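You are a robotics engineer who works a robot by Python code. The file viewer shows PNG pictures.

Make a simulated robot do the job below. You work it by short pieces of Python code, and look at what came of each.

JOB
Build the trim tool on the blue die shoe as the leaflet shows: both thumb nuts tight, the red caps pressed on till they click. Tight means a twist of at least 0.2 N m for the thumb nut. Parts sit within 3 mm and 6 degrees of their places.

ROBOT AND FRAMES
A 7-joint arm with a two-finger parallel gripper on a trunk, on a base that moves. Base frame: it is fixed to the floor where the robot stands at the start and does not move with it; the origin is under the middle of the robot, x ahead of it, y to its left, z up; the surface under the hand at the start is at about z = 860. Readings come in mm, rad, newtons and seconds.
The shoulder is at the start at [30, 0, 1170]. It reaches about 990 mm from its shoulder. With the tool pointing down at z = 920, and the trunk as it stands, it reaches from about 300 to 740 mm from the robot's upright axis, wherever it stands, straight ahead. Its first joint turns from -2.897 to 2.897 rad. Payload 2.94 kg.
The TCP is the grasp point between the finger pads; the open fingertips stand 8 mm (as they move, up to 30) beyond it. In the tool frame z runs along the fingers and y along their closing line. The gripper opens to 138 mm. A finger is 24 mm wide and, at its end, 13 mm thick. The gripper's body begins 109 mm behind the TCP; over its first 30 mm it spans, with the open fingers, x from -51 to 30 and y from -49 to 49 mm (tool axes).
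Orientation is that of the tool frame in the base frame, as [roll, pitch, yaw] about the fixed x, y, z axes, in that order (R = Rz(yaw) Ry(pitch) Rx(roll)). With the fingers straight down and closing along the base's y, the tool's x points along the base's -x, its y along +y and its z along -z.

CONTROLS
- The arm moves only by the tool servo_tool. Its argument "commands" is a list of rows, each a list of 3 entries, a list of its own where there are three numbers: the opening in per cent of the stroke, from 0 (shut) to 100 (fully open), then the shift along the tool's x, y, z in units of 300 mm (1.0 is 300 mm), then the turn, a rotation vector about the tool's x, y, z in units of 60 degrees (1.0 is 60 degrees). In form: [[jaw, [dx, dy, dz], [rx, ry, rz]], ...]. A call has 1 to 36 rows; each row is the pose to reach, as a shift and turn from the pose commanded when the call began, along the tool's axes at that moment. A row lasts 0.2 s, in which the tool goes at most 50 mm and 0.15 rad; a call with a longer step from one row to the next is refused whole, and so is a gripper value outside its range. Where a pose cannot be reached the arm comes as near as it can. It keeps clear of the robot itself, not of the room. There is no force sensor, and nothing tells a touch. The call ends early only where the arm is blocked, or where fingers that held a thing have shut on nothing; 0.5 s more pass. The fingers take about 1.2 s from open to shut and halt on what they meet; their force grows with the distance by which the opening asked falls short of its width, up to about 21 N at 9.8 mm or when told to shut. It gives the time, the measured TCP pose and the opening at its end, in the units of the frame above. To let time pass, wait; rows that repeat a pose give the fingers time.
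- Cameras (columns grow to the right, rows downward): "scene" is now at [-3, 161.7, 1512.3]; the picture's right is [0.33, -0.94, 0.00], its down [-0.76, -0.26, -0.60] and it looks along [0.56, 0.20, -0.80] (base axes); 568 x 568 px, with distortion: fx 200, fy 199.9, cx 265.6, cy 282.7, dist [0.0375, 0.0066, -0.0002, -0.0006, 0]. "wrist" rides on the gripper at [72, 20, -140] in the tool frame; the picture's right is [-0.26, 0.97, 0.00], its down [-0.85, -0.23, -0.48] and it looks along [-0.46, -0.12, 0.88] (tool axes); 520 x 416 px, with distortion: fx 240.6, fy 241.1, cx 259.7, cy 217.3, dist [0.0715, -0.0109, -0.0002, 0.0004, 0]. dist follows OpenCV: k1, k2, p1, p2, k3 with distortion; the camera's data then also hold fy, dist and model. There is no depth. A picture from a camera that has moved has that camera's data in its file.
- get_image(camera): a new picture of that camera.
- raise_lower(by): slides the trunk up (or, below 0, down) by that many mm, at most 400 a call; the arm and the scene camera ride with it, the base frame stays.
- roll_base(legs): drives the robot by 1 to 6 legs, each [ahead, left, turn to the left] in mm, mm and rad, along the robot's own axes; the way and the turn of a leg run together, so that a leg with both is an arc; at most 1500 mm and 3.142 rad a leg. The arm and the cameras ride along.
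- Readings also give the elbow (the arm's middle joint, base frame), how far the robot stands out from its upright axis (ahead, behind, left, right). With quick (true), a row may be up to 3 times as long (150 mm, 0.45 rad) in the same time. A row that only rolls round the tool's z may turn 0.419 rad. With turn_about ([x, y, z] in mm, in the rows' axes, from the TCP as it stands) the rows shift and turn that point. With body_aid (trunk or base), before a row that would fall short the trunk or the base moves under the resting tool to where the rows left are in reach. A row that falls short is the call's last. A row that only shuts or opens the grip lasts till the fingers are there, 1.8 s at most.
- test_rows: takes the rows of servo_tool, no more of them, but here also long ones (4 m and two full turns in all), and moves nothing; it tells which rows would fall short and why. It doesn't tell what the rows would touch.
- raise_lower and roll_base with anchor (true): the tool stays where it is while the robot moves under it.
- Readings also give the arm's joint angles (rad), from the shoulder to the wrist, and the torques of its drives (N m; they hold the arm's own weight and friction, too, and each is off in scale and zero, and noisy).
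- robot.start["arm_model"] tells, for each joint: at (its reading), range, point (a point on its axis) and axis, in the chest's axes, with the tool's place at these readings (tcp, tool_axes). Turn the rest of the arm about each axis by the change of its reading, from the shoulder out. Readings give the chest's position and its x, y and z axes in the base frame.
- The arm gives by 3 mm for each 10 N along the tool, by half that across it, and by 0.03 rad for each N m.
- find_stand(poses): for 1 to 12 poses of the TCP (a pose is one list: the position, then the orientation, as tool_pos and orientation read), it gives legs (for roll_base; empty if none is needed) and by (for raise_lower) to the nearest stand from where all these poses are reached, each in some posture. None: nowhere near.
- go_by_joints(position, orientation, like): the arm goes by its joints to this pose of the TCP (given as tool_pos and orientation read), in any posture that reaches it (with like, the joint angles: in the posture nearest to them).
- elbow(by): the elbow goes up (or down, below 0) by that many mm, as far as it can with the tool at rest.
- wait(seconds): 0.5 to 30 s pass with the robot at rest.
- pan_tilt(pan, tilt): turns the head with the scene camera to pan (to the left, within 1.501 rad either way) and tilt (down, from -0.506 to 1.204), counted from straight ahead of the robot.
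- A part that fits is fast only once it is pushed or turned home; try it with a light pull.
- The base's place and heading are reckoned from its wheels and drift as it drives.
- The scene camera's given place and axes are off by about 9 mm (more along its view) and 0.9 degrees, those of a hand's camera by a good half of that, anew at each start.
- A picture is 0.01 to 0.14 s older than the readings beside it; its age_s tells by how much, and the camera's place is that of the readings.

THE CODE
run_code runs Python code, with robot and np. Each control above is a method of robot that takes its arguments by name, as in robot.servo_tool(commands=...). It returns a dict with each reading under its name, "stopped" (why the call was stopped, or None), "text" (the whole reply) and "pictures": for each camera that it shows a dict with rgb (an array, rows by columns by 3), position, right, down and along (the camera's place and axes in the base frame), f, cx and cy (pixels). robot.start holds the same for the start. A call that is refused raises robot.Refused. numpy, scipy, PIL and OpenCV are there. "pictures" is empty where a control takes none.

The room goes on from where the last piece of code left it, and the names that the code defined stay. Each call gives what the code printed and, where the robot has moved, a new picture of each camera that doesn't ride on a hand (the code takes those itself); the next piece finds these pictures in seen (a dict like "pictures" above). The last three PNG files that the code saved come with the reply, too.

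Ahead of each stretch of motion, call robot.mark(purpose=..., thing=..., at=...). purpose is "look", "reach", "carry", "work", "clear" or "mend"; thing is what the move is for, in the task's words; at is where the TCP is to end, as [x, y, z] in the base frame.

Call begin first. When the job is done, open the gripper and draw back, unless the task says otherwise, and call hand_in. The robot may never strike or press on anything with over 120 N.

Request:
begin()

```text
The code runs in /workdir/runs/start0.
time_s: 0.0
tool_pos: [363.9, 235.0, 1202.1]
orientation: [3.14, 0.0, -3.141]
gripper_width: 138.1
joint angles: [-0.634, 0.072, -0.021, 1.747, 0.002, 1.323, 0.611]
joint torques: [0.51, -11.5, 0.4, -8.38, -0.23, 0.02, 0.14]
elbow: [78.3, 37.1, 1525.9]
trunk travel left (down, up): [-390.0, 64.0]
robot x, y, heading: [3.4, 3.4, 0.002]
stands out: [414.0, 283.0, 327.0, 283.0]
chest position: [0.1, -0.6, 1169.0]
chest axes: [[1.0, 0.0, 0.0], [0.0, 1.0, 0.0], [0.0, 0.0, 1.0]]
head pan, tilt: [0.333, 0.93]
at 0 s; pictures: scene
```

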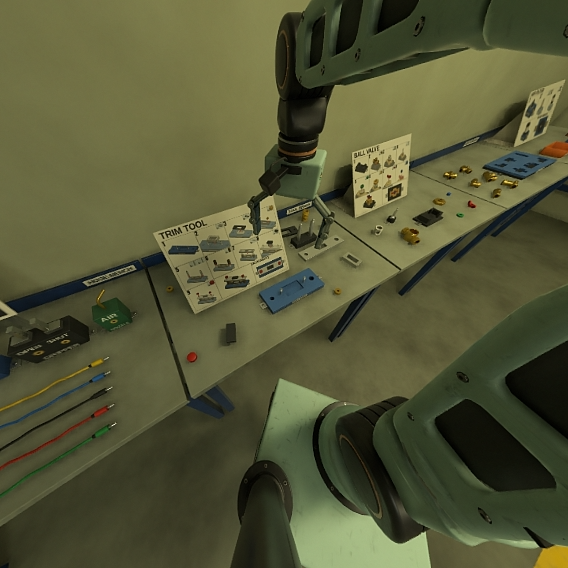

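```python
from PIL import Image
import cv2
print(robot.start.keys())
print(robot.start['arm_model'])
r=robot.get_image(camera='scene'); S0=r['pictures']['scene']
r=robot.get_image(camera='wrist'); W0=r['pictures']['wrist']
for P in (S0,W0): print({k:v for k,v in P.items() if k!='rgb'})
print(r['text'])
def save(P,name,box=None,s=2):
    im=Image.fromarray(P['rgb'] if isinstance(P,dict) else P)
    if box: im=im.crop(box)
    im=im.resize((int(im.width*s),int(im.height*s)),Image.BICUBIC); im.save(name)
save(S0,'s.png',(140,180,400,380),5)
save(W0,'w.png',None,2.5)
```

```text
dict_keys(['stopped', 'text', 'time_s', 'tool_pos', 'orientation', 'gripper_width', 'joint angles', 'joint torques', 'elbow', 'trunk travel left (down, up)', 'robot x, y, heading', 'stands out', 'chest position', 'chest axes', 'head pan, tilt', 'pictures', 'arm_model'])
{'at': [-0.63303, 0.07138, -0.02147, 1.74673, 0.00157, 1.32348, 0.61121], 'range': [[-2.86234, 2.86234], [-1.46608, 2.05949], [-2.56563, 2.56563], [0.03491, 2.56563], [-2.86234, 2.86234], [-2.00713, 2.00713], [-3.00197, 3.00197]], 'point': [[30.0, 0.0, -140.0], [30.0, 0.0, 0.0], [36.2, 4.6, 107.7], [78.7, 34.8, 356.6], [174.4, 102.0, 362.4], [363.4, 234.4, 304.1], [363.4, 234.4, 234.1]], 'axis': [[0.0, 0.0, -1.0], [-0.5916, 0.8063, 0.0], [0.0575, 0.0422, 0.9975], [-0.5742, 0.8187, -0.0015], [0.794, 0.5565, -0.2447], [-0.5739, 0.8189, 0.0], [0.0, 0.0, -1.0]], 'slides': [False, False, False, False, False, False, False], 'tcp': [363.4, 234.4, 32.1], 'tool_axes': [[-1.0, 0.0, 0.0], [0.0, 1.0, 0.0], [0.0, 0.0, -1.0]]}
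{'position': array([  -3. ,  161.7, 1512.3]), 'right': array([ 0.3279, -0.9447,  0.    ]), 'down': array([-0.7576, -0.2629, -0.5974]), 'along': array([ 0.5644,  0.1959, -0.8019]), 'f': 200.0, 'cx': 265.6, 'cy': 282.7, 'fy': 199.9, 'dist': array([ 0.0375,  0.0066, -0.0002, -0.0006,  0.    ]), 'model': 'radial', 'age_s': 0.039}
{'position': array([ 290.2,  254.4, 1342.4]), 'right': array([2.611e-01, 9.653e-01, 5.000e-04]), 'down': array([ 0.8492, -0.2299,  0.4755]), 'along': array([ 0.4591, -0.1238, -0.8797]), 'f': 240.6, 'cx': 259.7, 'cy': 217.3, 'fy': 241.1, 'dist': array([ 0.0715, -0.0109, -0.0002,  0.0004,  0.    ]), 'model': 'radial', 'age_s': 0.039}
taken
at 0 s; pictures: s.png, w.png
```

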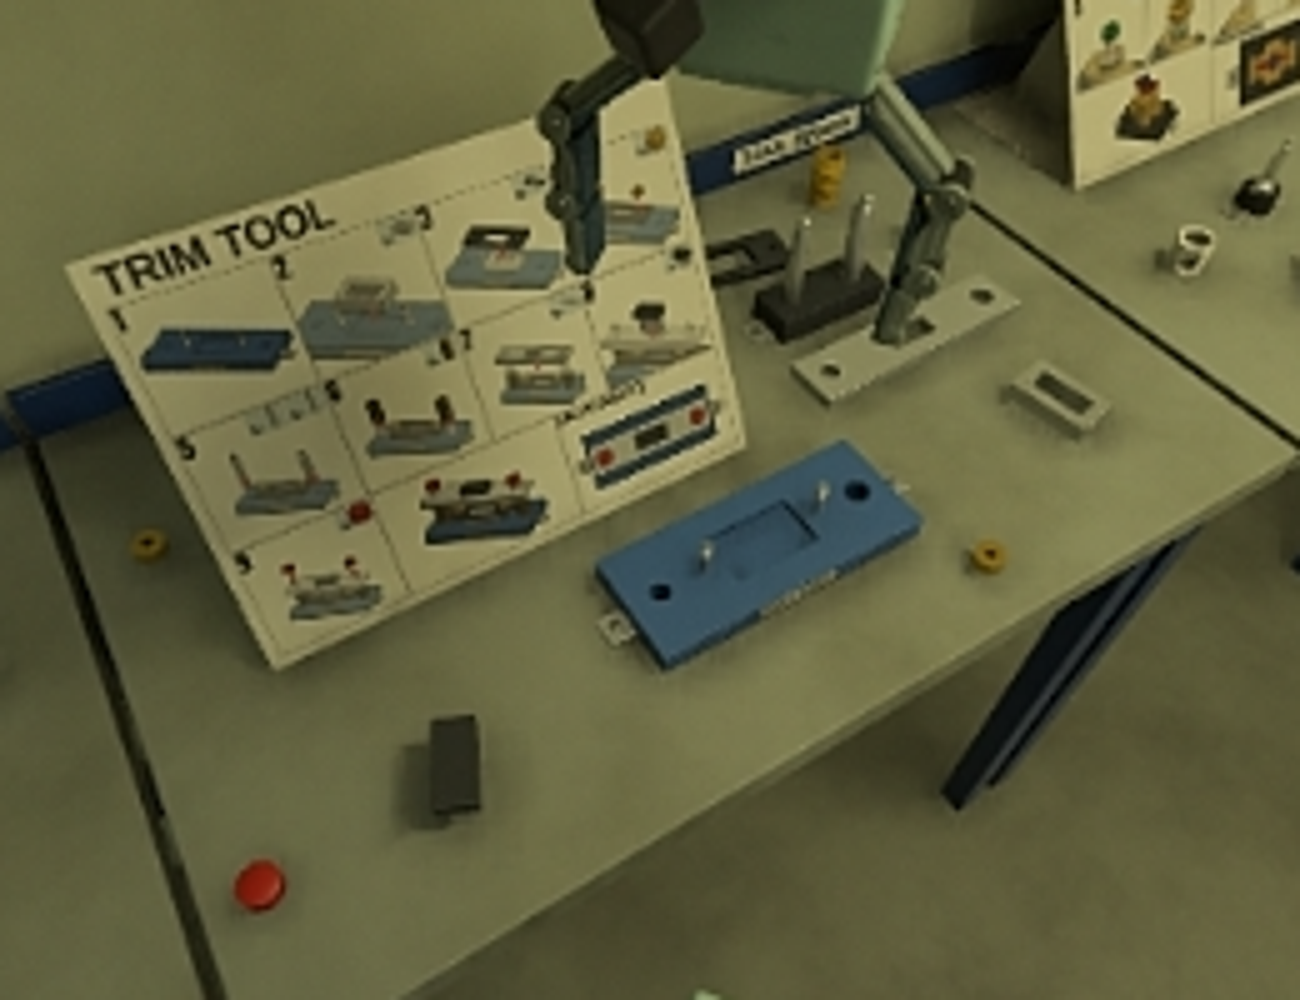

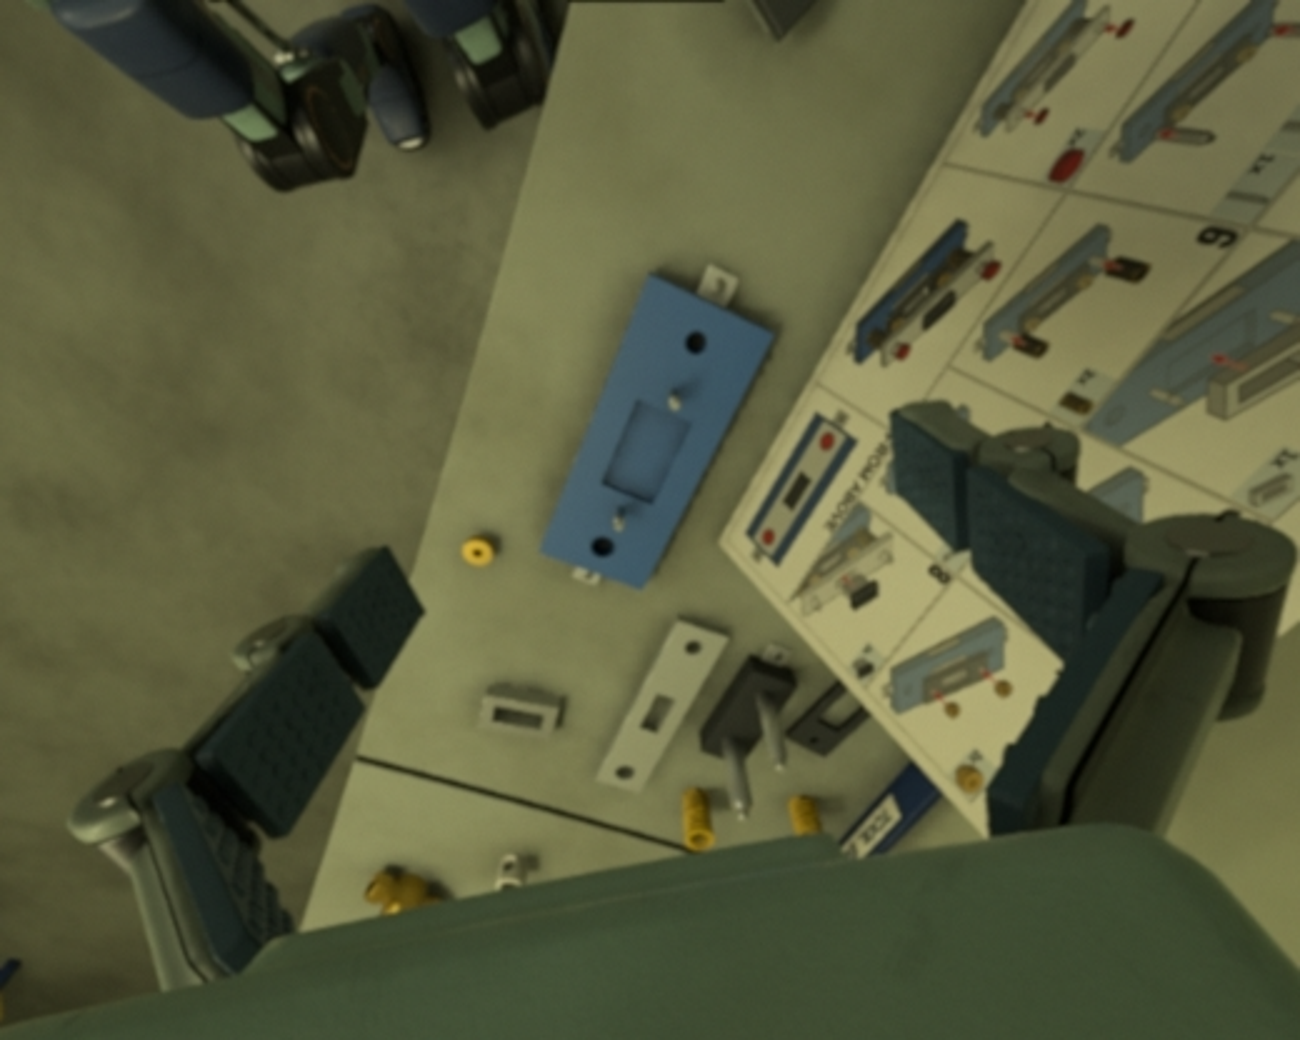

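```python
from scipy.spatial.transform import Rotation as Rot
def camR(P): 
    R=np.array([P['right'],P['down'],P['along']],float).T
    u,s,vt=np.linalg.svd(R); return u@vt
def K(P): return np.array([[P['f'],0,P['cx']],[0,P['fy'],P['cy']],[0,0,1.]])
def proj(P,X):
    X=np.asarray(X,float); sh=X.shape[:-1]
    c=(X.reshape(-1,3)-P['position'])@camR(P)
    x=c[:,0]/c[:,2]; y=c[:,1]/c[:,2]; k1,k2,p1,p2,k3=P['dist']
    r2=x*x+y*y; f=1+k1*r2+k2*r2*r2+k3*r2**3
    xd=x*f+2*p1*x*y+p2*(r2+2*x*x); yd=y*f+p1*(r2+2*y*y)+2*p2*x*y
    uv=np.stack([P['f']*xd+P['cx'],P['fy']*yd+P['cy']],-1)
    uv[(c[:,2]<=1)|(r2>5)]=-1000
    return uv.reshape(sh+(2,))
def ray(P,uv):
    p=cv2.undistortPointsIter(np.array(uv,float).reshape(-1,1,2),K(P),np.array(P['dist'],float),None,None,(3,50,1e-9)).reshape(-1,2)
    d=np.c_[p,np.ones(len(p))]@camR(P).T
    d/=np.linalg.norm(d,axis=1)[:,None]
    return d if np.ndim(uv)>1 else d[0]
def onz(P,uv,z):
    d=ray(P,uv); 
    return P['position']+d*((z-P['position'][2])/d[...,2])[...,None]
def tri(obs):
    A=np.zeros((3,3));b=np.zeros(3)
    for P,uv in obs:
        d=ray(P,uv);M=np.eye(3)-np.outer(d,d);A+=M;b+=M@P['position']
    X=np.linalg.solve(A,b)
    return X,[np.round(proj(P,X)-uv,1) for P,uv in obs]
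def ortho(P,z,x0,x1,y0,y1,s=2,name=None,grid=50):
    # image: right = +x, up = +y
    xs=np.arange(x0,x1,1/s); ys=np.arange(y1,y0,-1/s)
    X,Y=np.meshgrid(xs,ys); uv=proj(P,np.stack([X,Y,np.full_like(X,z)],-1)).astype(np.float32)
    im=cv2.remap(P['rgb'],uv[...,0],uv[...,1],cv2.INTER_CUBIC)
    im=np.clip(im.astype(float)*1.3,0,255).astype(np.uint8)
    if grid:
        ov=im.copy()
        for x in np.arange(np.ceil(x0/grid)*grid,x1,grid):
            c=int(round((x-x0)*s)); cv2.line(ov,(c,0),(c,im.shape[0]),(255,255,255),1)
        for y in np.arange(np.ceil(y0/grid)*grid,y1,grid):
            c=int(round((y1-y)*s)); cv2.line(ov,(0,c),(im.shape[1],c),(255,255,255),1)
        im=cv2.addWeighted(im,.75,ov,.25,0)
        for x in np.arange(np.ceil(x0/grid)*grid,x1,grid):
            cv2.putText(im,'%d'%x,(int((x-x0)*s)+2,12),0,.4,(255,255,0),1)
        for y in np.arange(np.ceil(y0/grid)*grid,y1,grid):
            cv2.putText(im,'%d'%y,(2,int((y1-y)*s)-2),0,.4,(255,255,0),1)
    if name: Image.fromarray(im).save(name)
    return im
np.set_printoptions(precision=2,suppress=True,linewidth=160)
ortho(S0,860,-50,850,0,700,1.5,'a.png');ortho(W0,860,-50,850,0,700,1.5,'b.png')
def sc(x,y): return (140+(x+.5)/5-.5,180+(y+.5)/5-.5)
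def wc(x,y): return ((x+.5)/2.5-.5,(y+.5)/2.5-.5)
for n,a,b in [('holeL',(660,592),(695,342)),('holeR',(857,491),(602,546)),('nut',(989,553),(478,552)),('leafBR',(746,446),(720,541)),('ph1',(830,371),(693,647)),('ph2',(982,296),(624,772)),('cap',(358,512),(1066,165)),('nutpic',(652,139),(968,778))]:
    print(n,tri([(S0,sc(*a)),(W0,wc(*b))]))
save(S0,'s.png',(145,185,300,320),9)
```

```text
holeL (array([374.12, 267.02, 894.47]), [array([ 0.6, -0. ]), array([ 1.1, -0.8])])
holeR (array([516.06, 151.7 , 891.44]), [array([ 0.2, -0.1]), array([ 0.3, -0.3])])
nut (array([497.26,  44.75, 883.02]), [array([ 0.4, -0.2]), array([ 0.4, -0.6])])
leafBR (array([548.36, 249.3 , 872.63]), [array([ 0.1, -0. ]), array([ 0.2, -0.2])])
ph1 (array([647.27, 200.91, 883.39]), [array([ 0.2, -0.1]), array([ 0.2, -0.3])])
ph2 (array([797.59,  88.13, 876.62]), [array([ 0.1, -0.2]), array([ 0.1, -0.3])])
cap (array([331.57, 475.97, 951.23]), [array([0.8, 0.4]), array([ 2.9, -0.8])])
nutpic (array([ 594.33,  351.14, 1109.07]), [array([ 0.5, -0. ]), array([ 1.1, -0.5])])
at 0 s; pictures: a.png, b.png, s.png
```

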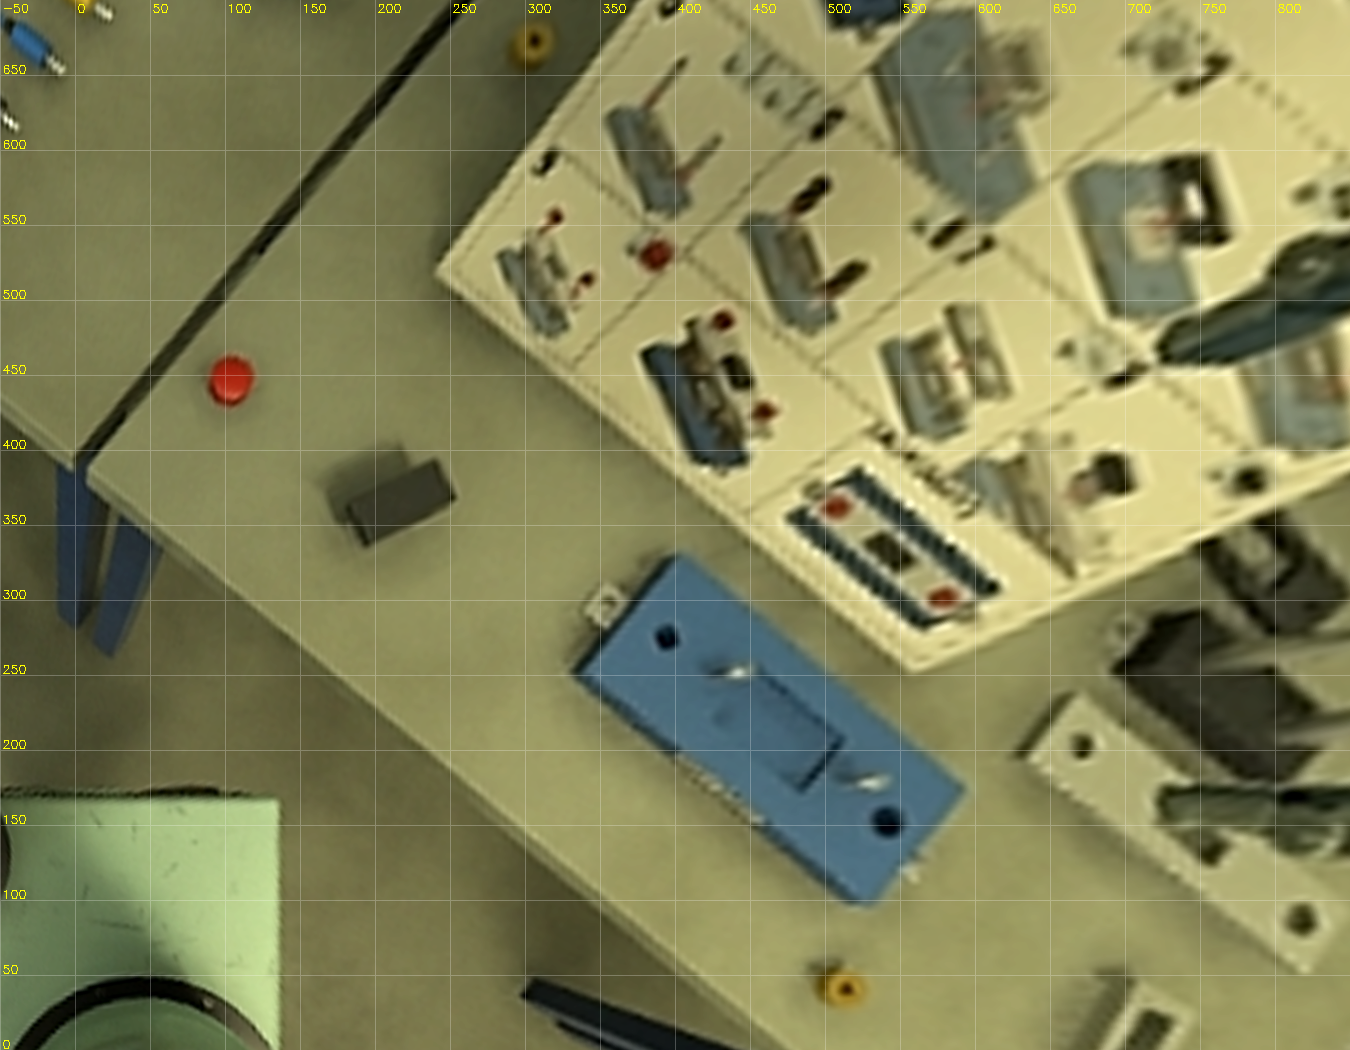

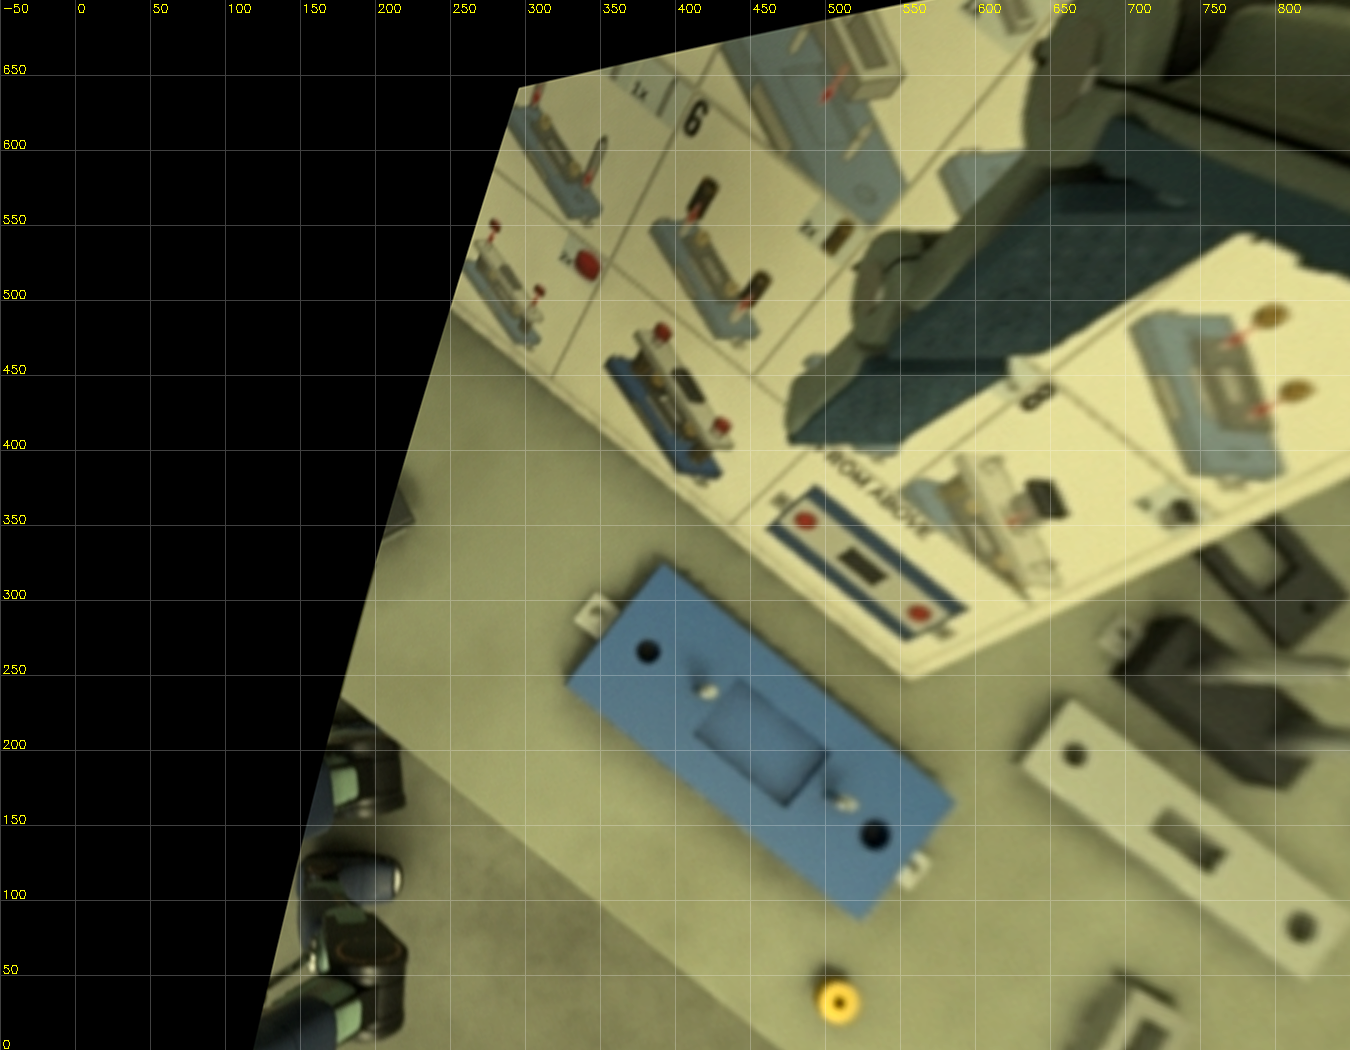

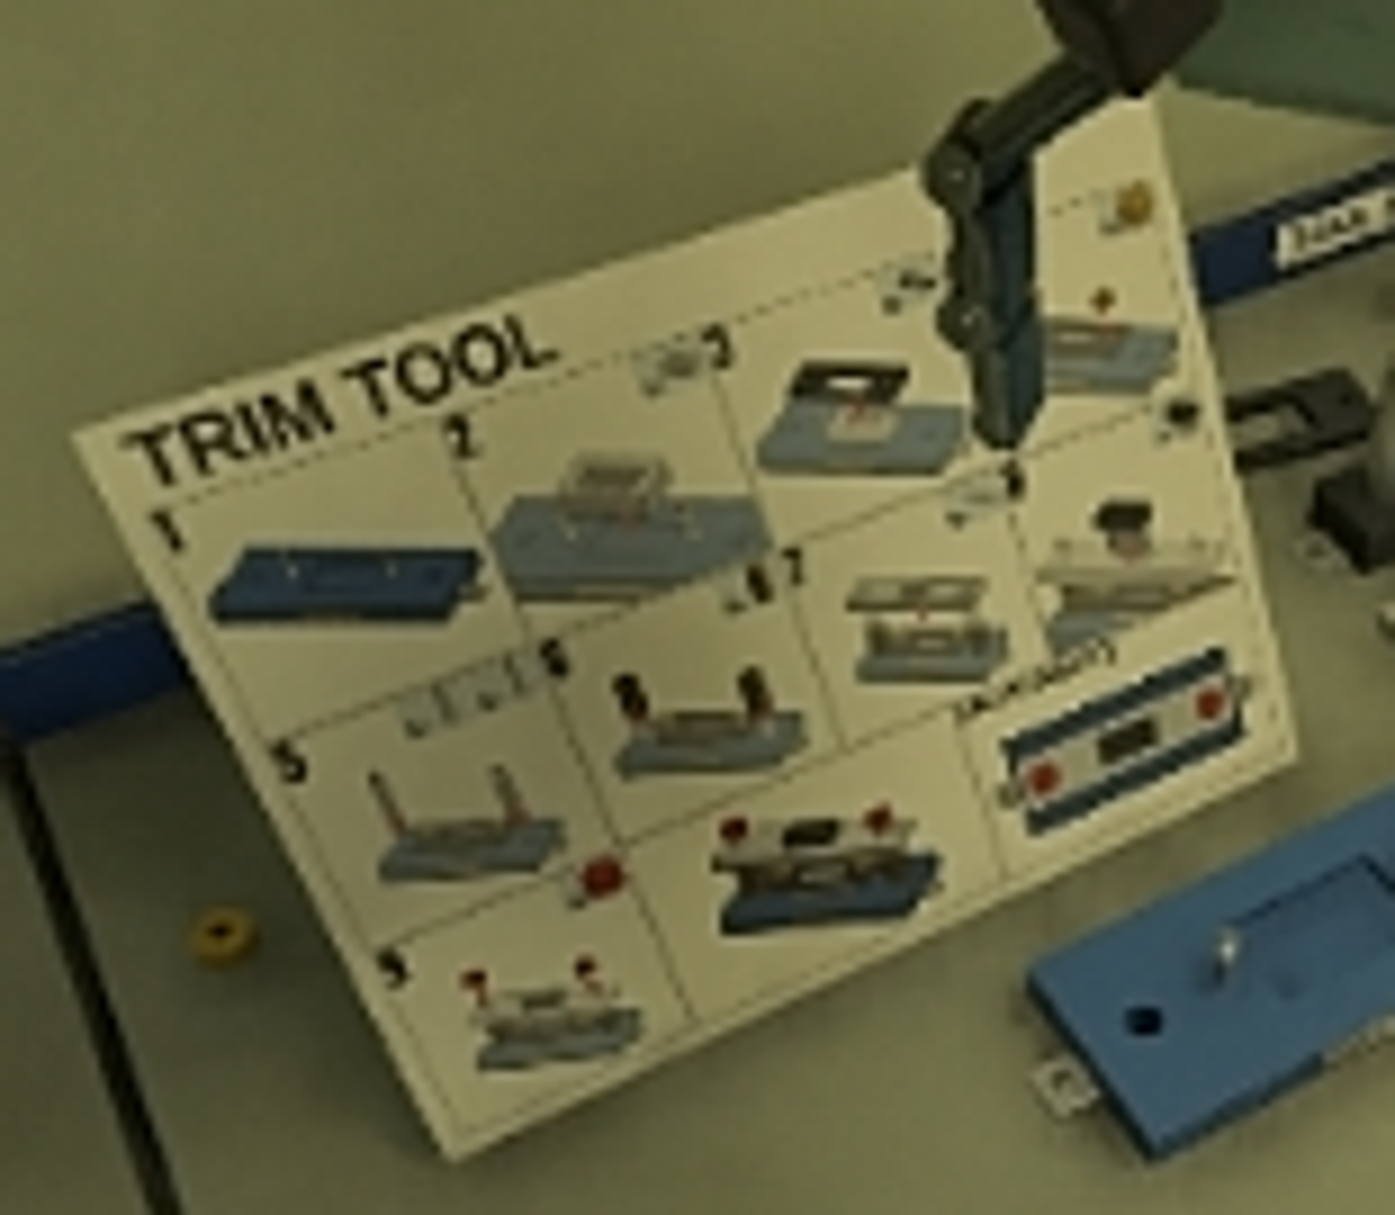

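```python
def avg(cam,n=6):
    Ps=[robot.get_image(camera=cam)['pictures'][cam] for i in range(n)]
    P=dict(Ps[-1]); P['rgb']=np.round(np.mean([p['rgb'] for p in Ps],0)).astype(np.uint8)
    print('noise',np.std(Ps[0]['rgb'].astype(float)-Ps[1]['rgb']))
    return P
Sa=avg('scene');Wa=avg('wrist')
TH=np.radians(-39.3)
U=np.array([np.cos(TH),np.sin(TH),0]);V=np.array([-np.sin(TH),np.cos(TH),0]);Z=np.array([0,0,1.])
BM=np.array([U,V,Z]).T
def B(u,v=None,z=None):
    if v is None: return np.asarray(u,float)@BM.T
    return np.array([u,v,z],float)@BM.T
def toB(X): return np.asarray(X,float)@BM
def orthoB(P,z,x0,x1,y0,y1,s=2,name=None,grid=50,gain=1.3):
    xs=np.arange(x0,x1,1/s); ys=np.arange(y1,y0,-1/s)
    X,Y=np.meshgrid(xs,ys); uv=proj(P,B(np.stack([X,Y,np.full_like(X,z)],-1))).astype(np.float32)
    im=cv2.remap(P['rgb'],uv[...,0],uv[...,1],cv2.INTER_CUBIC)
    im=np.clip(im.astype(float)*gain,0,255).astype(np.uint8)
    if grid:
        ov=im.copy()
        for x in np.arange(np.ceil(x0/grid)*grid,x1,grid):
            c=int(round((x-x0)*s)); cv2.line(ov,(c,0),(c,im.shape[0]),(255,255,255),1)
        for y in np.arange(np.ceil(y0/grid)*grid,y1,grid):
            c=int(round((y1-y)*s)); cv2.line(ov,(0,c),(im.shape[1],c),(255,255,255),1)
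        im=cv2.addWeighted(im,.8,ov,.2,0)
        for x in np.arange(np.ceil(x0/grid)*grid,x1,grid):
            cv2.putText(im,'%d'%x,(int((x-x0)*s)+2,12),0,.4,(255,255,0),1)
        for y in np.arange(np.ceil(y0/grid)*grid,y1,grid):
            cv2.putText(im,'%d'%y,(2,int((y1-y)*s)-2),0,.4,(255,255,0),1)
    if name: Image.fromarray(im).save(name)
    return im
orthoB(Sa,865,-300,750,-100,900,1.3,'a.png');orthoB(Wa,865,100,700,280,900,2,'b.png')
def s9(x,y): return (145+(x+.5)/9-.5,185+(y+.5)/9-.5)
src=np.array([s9(70,432),s9(1148,85),s9(1298,762),s9(455,1163)])
bl=onz(Sa,src[3],865);br=onz(Sa,src[2],865);print(toB(bl),toB(br))
for i,uu in ((0,toB(bl)[0]),(1,toB(br)[0])):
    d=toB(ray(Sa,src[i]));p=toB(Sa['position']);print(p+d*(uu-p[0])/d[0])
save(Sa,'s.png',None,2.2)
```

```text
noise 1.081027941329814
noise 1.155434373704097
[-141.4   547.96  865.  ] [268.9  543.47 865.  ]
[-141.4   729.32 1103.21]
[ 268.9   687.46 1128.86]
at 0 s; pictures: a.png, b.png, s.png
```

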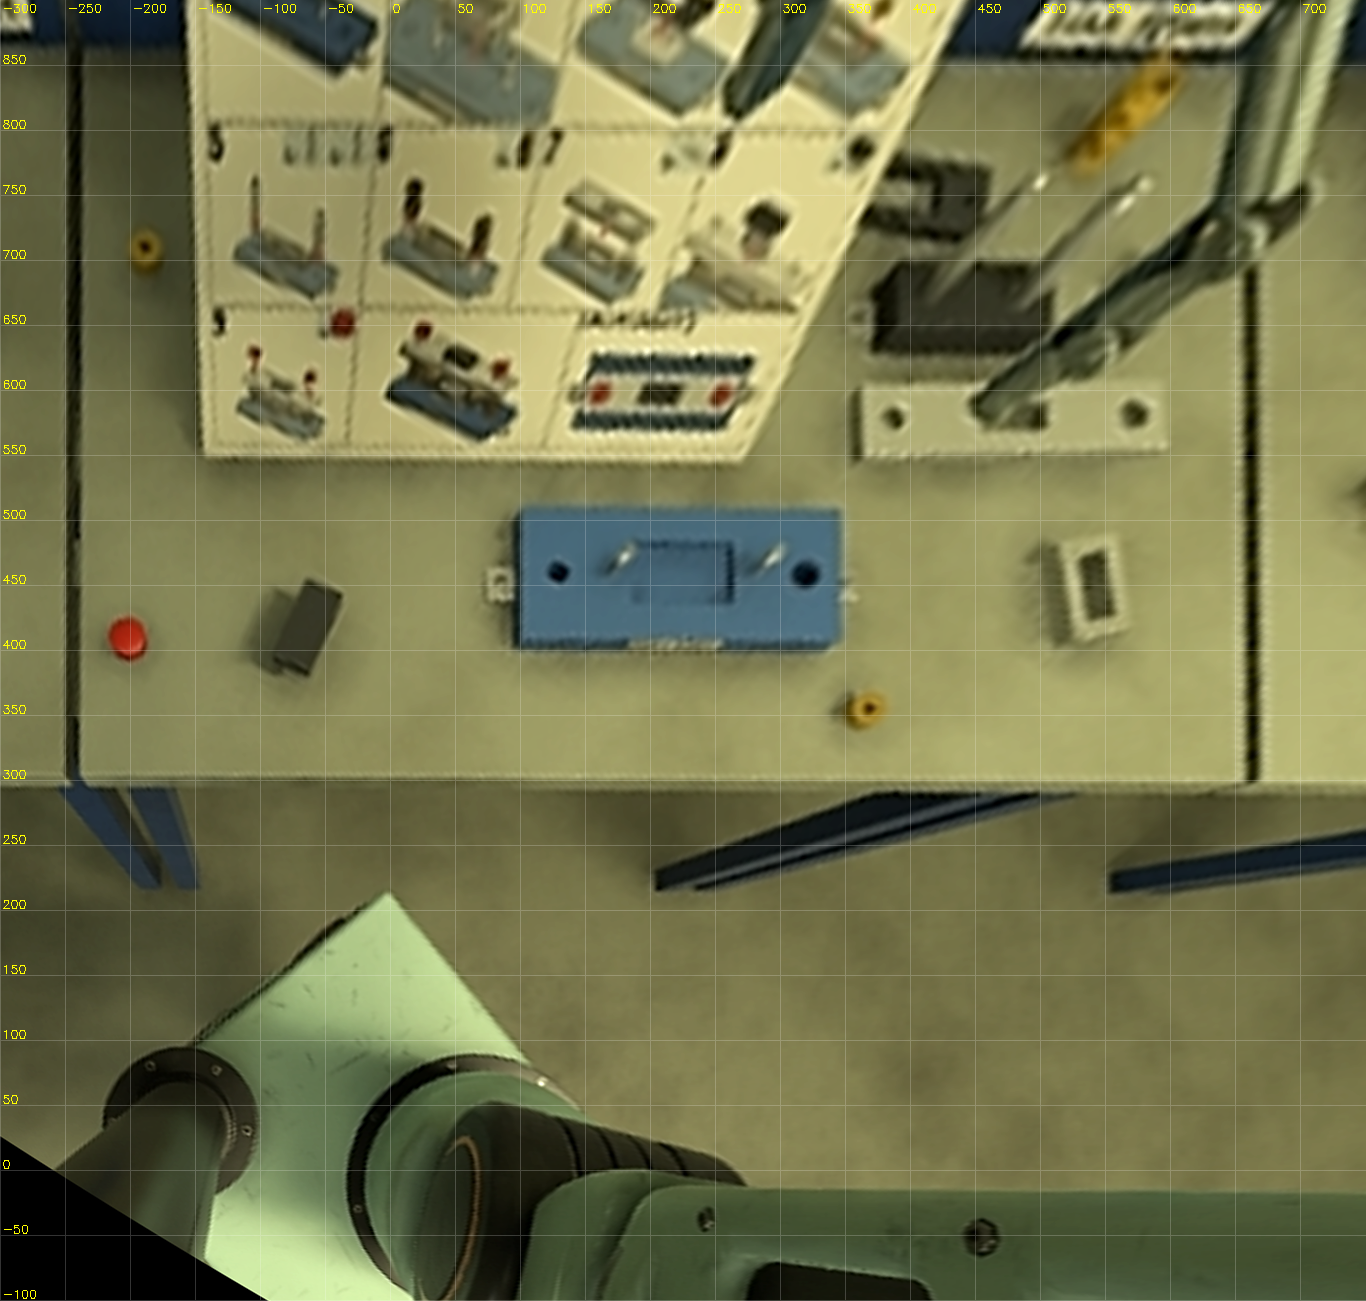

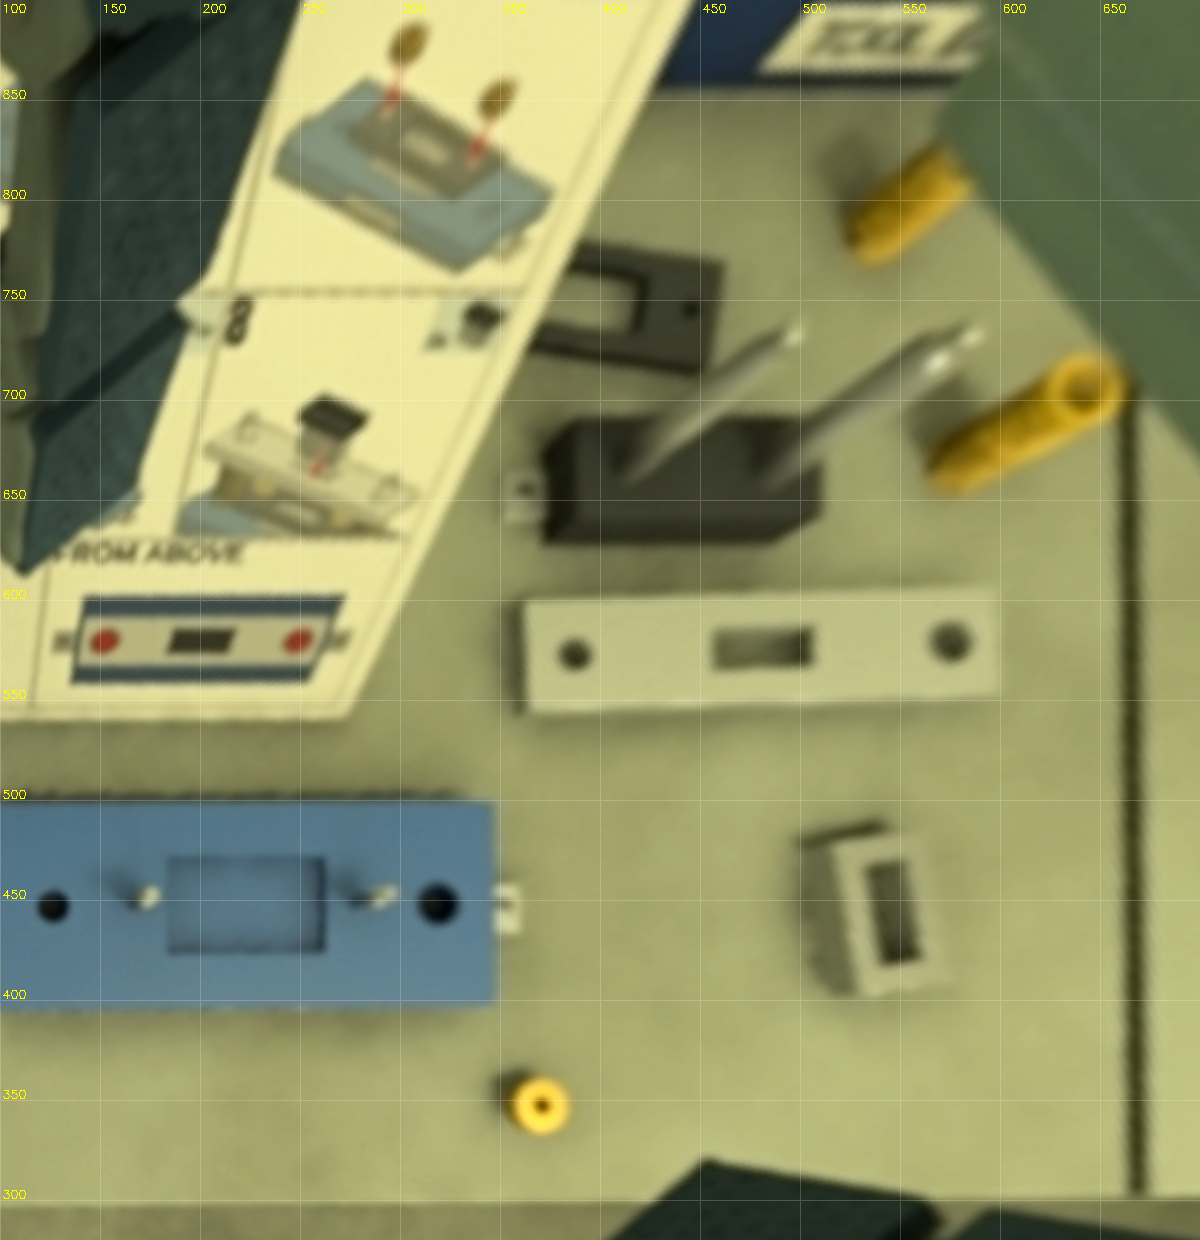

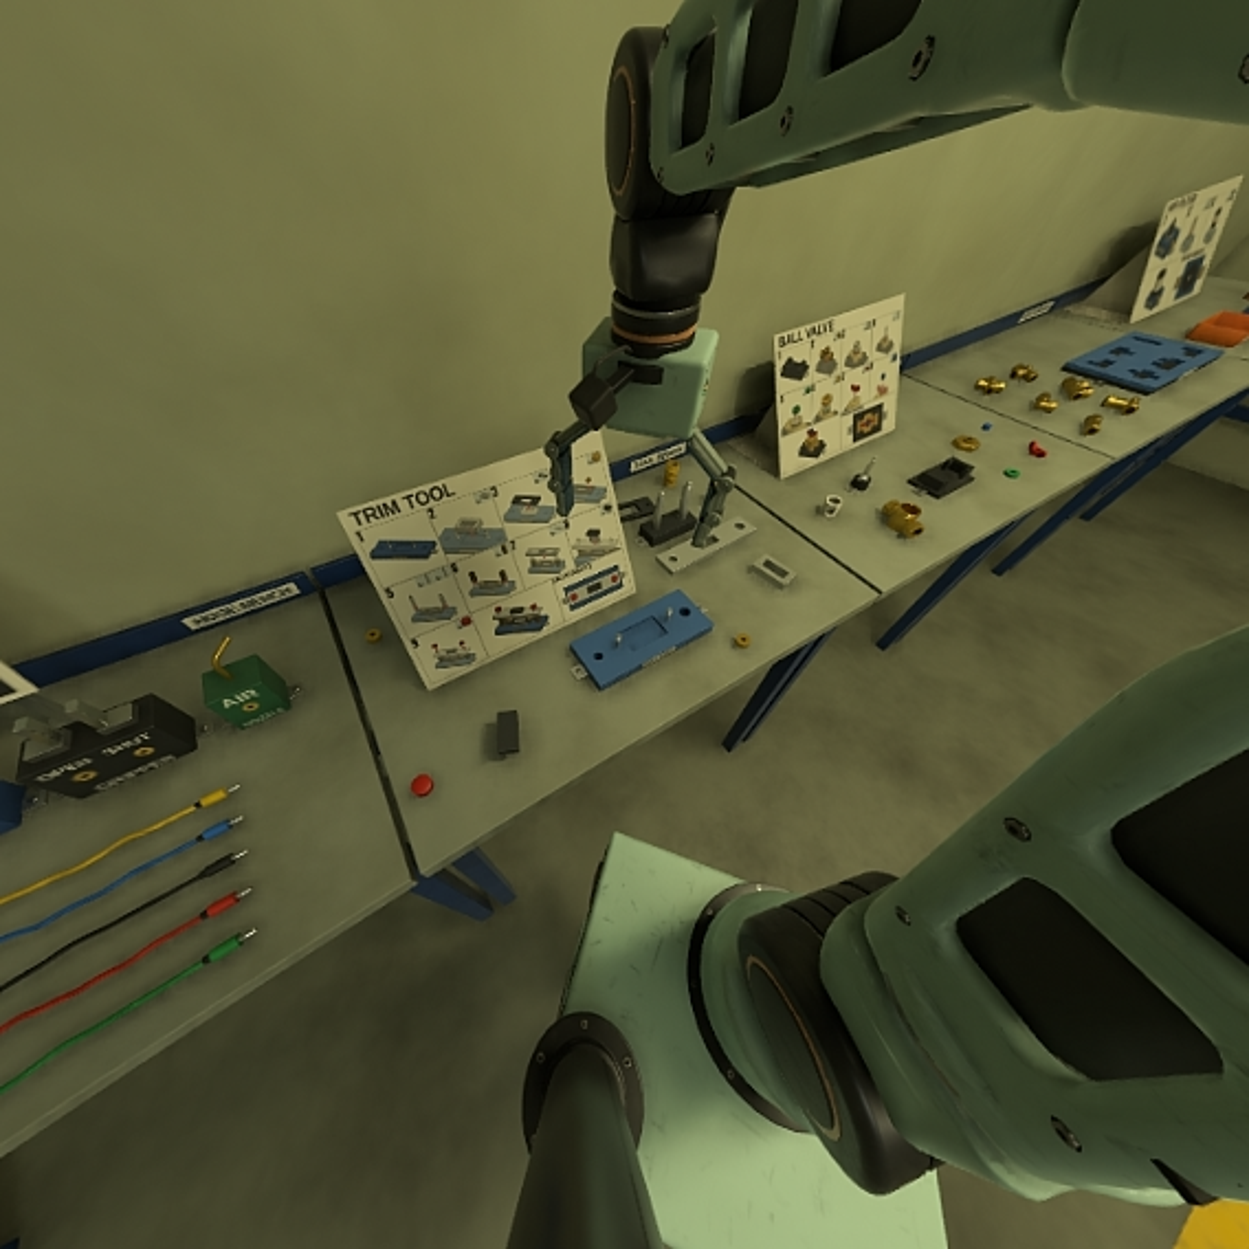

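```python
print('yellow',toB(onz(Sa,(545,548),0)))
print(Wa['position'],Wa['along'])
LOG=[]   # wrist pictures with readings
def pose(r): return np.array(r['tool_pos'],float),Rot.from_euler('xyz',r['orientation']).as_matrix()
last=robot.start; STAND=0
def snap(tag,n=3):
    rs=[robot.get_image(camera='wrist') for i in range(n)]
    P=dict(rs[-1]['pictures']['wrist']); P['rgb']=np.round(np.mean([r['pictures']['wrist']['rgb'] for r in rs],0)).astype(np.uint8)
    P['p'],P['R']=pose(last);P['tag']=tag;P['stand']=STAND;P['w']=last['gripper_width'];P['q']=last['joint angles'];P['chest']=last['chest position'];P['chestax']=last['chest axes']
    LOG.append(P)
    print('snap',len(LOG)-1,tag,'cam in tool',(P['position']-P['p'])@P['R'],np.degrees(Rot.from_matrix(P['R'].T@camR(P)).as_rotvec()))
    return P
snap('start')
print(robot.get_image(camera='wrist').keys())
def leg_to(u,v,head):
    x,y,h=last['robot x, y, heading']; d=B(u,v,0)[:2]-[x,y]
    d=np.array([[np.cos(h),np.sin(h)],[-np.sin(h),np.cos(h)]])@d; t=head-h
    if abs(t)>1e-3: d=np.linalg.solve(np.array([[np.sin(t),np.cos(t)-1],[1-np.cos(t),np.sin(t)]])/t,d)
    return [float(d[0]),float(d[1]),float(t)]
HEAD=TH+np.pi/2
leg=leg_to(140,95,HEAD);print(leg)
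robot.mark(purpose='reach',thing='the bench with the blue die shoe and the leaflet',at=B(-95,459,1202).tolist())
last=robot.roll_base(legs=[leg]);print(last['text']);STAND=1
robot.mark(purpose='look',thing='the trim tool parts',at=list(last['tool_pos']))
last=robot.pan_tilt(pan=-0.35,tilt=0.93)
P=snap('after roll');save(P,'w.png',None,2.5)
```

```text
yellow [ 771.07 -802.12    0.  ]
[ 290.2  254.4 1342.4] [ 0.46 -0.12 -0.88]
snap 0 start cam in tool [  73.69   19.67 -140.27] [-19.84 -26.05 102.72]
dict_keys(['stopped', 'text', 'taken', 'pictures'])
[145.8686980228579, -90.51475724481996, 0.8828819307611251]
time_s: 2.6
tool_pos: [222.2, 410.8, 1201.9]
orientation: [-3.138, 0.0, -2.267]
gripper_width: 138.1
joint angles: [-0.634, 0.072, -0.021, 1.747, 0.0, 1.325, 0.613]
joint torques: [1.07, -11.6, 0.41, -8.83, -0.19, -0.08, 0.13]
elbow: [195.1, 64.1, 1526.6]
trunk travel left (down, up): [-390.0, 64.0]
robot x, y, heading: [169.3, -16.3, 0.878]
stands out: [414.0, 283.0, 327.0, 283.0]
chest position: [169.2, -19.5, 1169.8]
chest axes: [[0.642, 0.7667, -0.0002], [-0.7667, 0.642, 0.0002], [0.0003, 0.0, 1.0]]
head pan, tilt: [0.333, 0.93]
snap 1 after roll cam in tool [  72.58   17.98 -139.73] [-20.01 -25.99 102.78]
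at 5 s; pictures: scene, w.png
```

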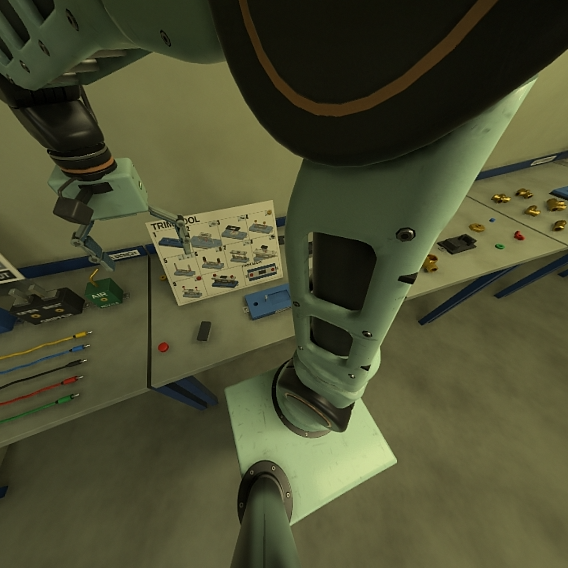

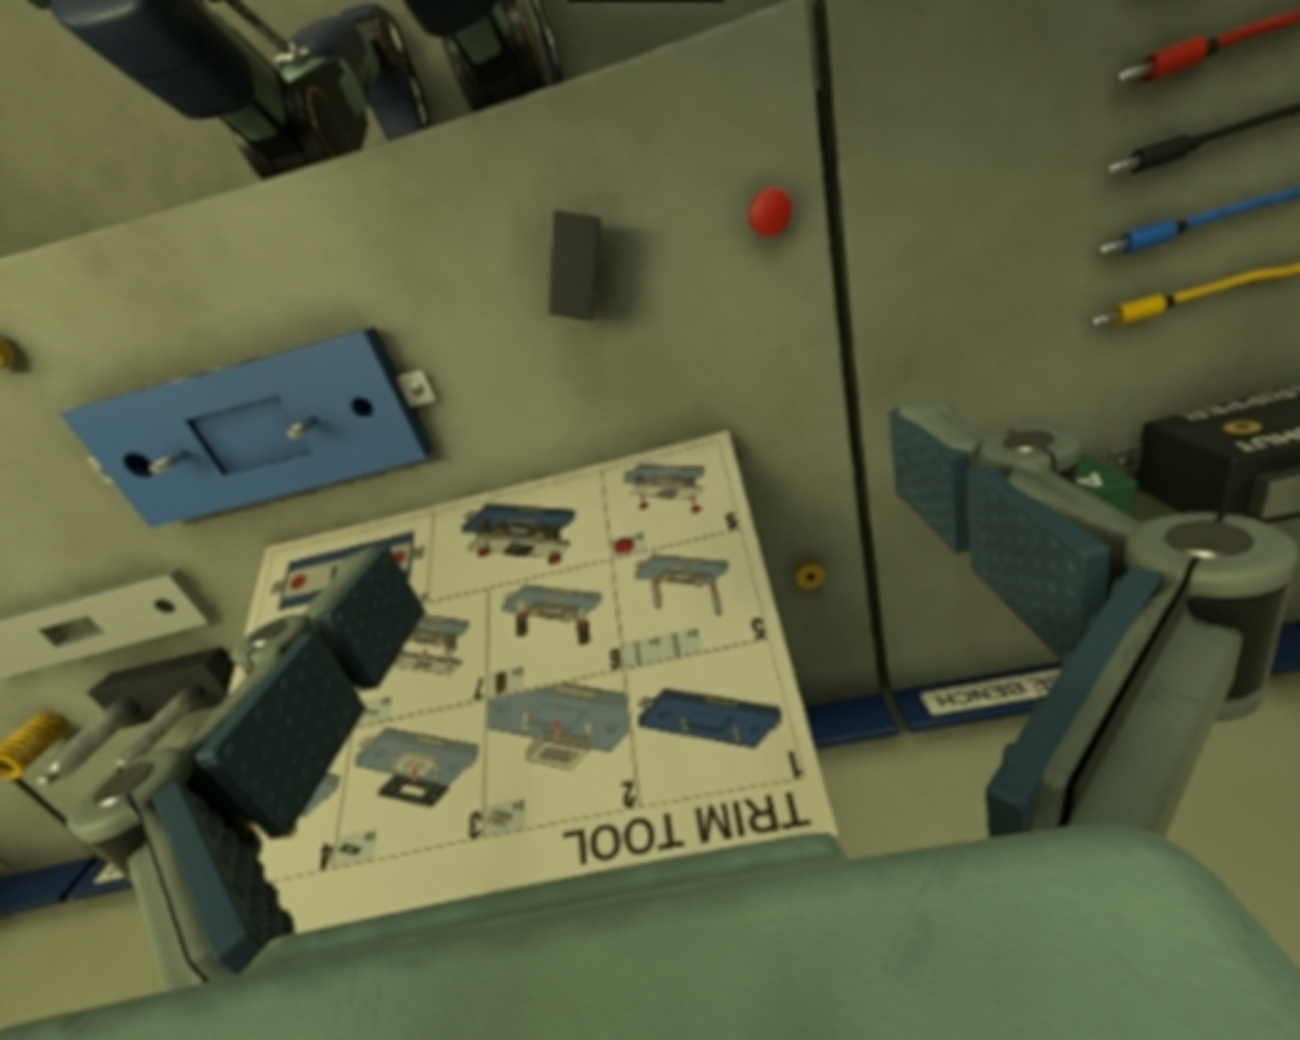

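```python
S1=seen['scene']
for n,a,b in [('holeL',(695,342),(362,407)),('holeR',(602,546),(140,464)),('leafBR',(720,541),(265,547)),('ph1',(693,647),(164,606)),('cap',(1066,165),(624,546)),('6',(1215,237),(616,659)),('c1',(652,274),(367,330)),('c2',(776,335),(425,456)),('c3',(640,590),(150,526)),('c4',(540,549),(61,414))]:
    X,e=tri([(LOG[0],wc(*a)),(LOG[1],wc(*b))]);print(n,toB(X),e)
def leaf(P,name,s=3.2,o=(-145,542,866),t=np.radians(30),box=(-10,430,-10,310)):
    a,b=np.meshgrid(np.arange(box[0],box[1],1/s),np.arange(box[3],box[2],-1/s))
    X=np.stack([o[0]+a,o[1]+b*np.sin(t),o[2]+b*np.cos(t)],-1)
    uv=proj(P,B(X)).astype(np.float32)
    im=P['rgb'].astype(np.float32); im=im+1.3*(im-cv2.GaussianBlur(im,(0,0),1.0))
    im=cv2.remap(im,uv[...,0],uv[...,1],cv2.INTER_CUBIC)*np.array([1.45,1.5,2.2])
    Image.fromarray(np.clip(im,0,255).astype(np.uint8)).save(name)
leaf(LOG[0],'a.png');leaf(LOG[1],'b.png')
```

```text
holeL [119.09 442.82 919.53] [array([2.1, 1. ]), array([-1. , -2.2])]
holeR [290.5  442.27 917.52] [array([0.8, 0.4]), array([-0.6, -1. ])]
leafBR [249.01 527.14 914.45] [array([0.5, 0.3]), array([-0.2, -0.6])]
ph1 [350.87 552.39 918.81] [array([0.4, 0.3]), array([-0.2, -0.5])]
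cap [-36.04 567.09 978.59] [array([3.7, 1.3]), array([-0.7, -2.6])]
6 [ -21.29  608.02 1045.52] [array([4.4, 1.3]), array([-0.6, -2.6])]
c1 [ 94.12 399.16 911.8 ] [array([1.8, 0.9]), array([-0.9, -1.9])]
c2 [ 93.37 488.53 919.97] [array([1.2, 0.6]), array([-0.4, -1.2])]
c3 [316.98 487.09 916.6 ] [array([0.7, 0.4]), array([-0.4, -0.9])]
c4 [309.93 397.76 923.31] [array([1. , 0.4]), array([-0.9, -1.2])]
at 5 s; pictures: a.png, b.png
```

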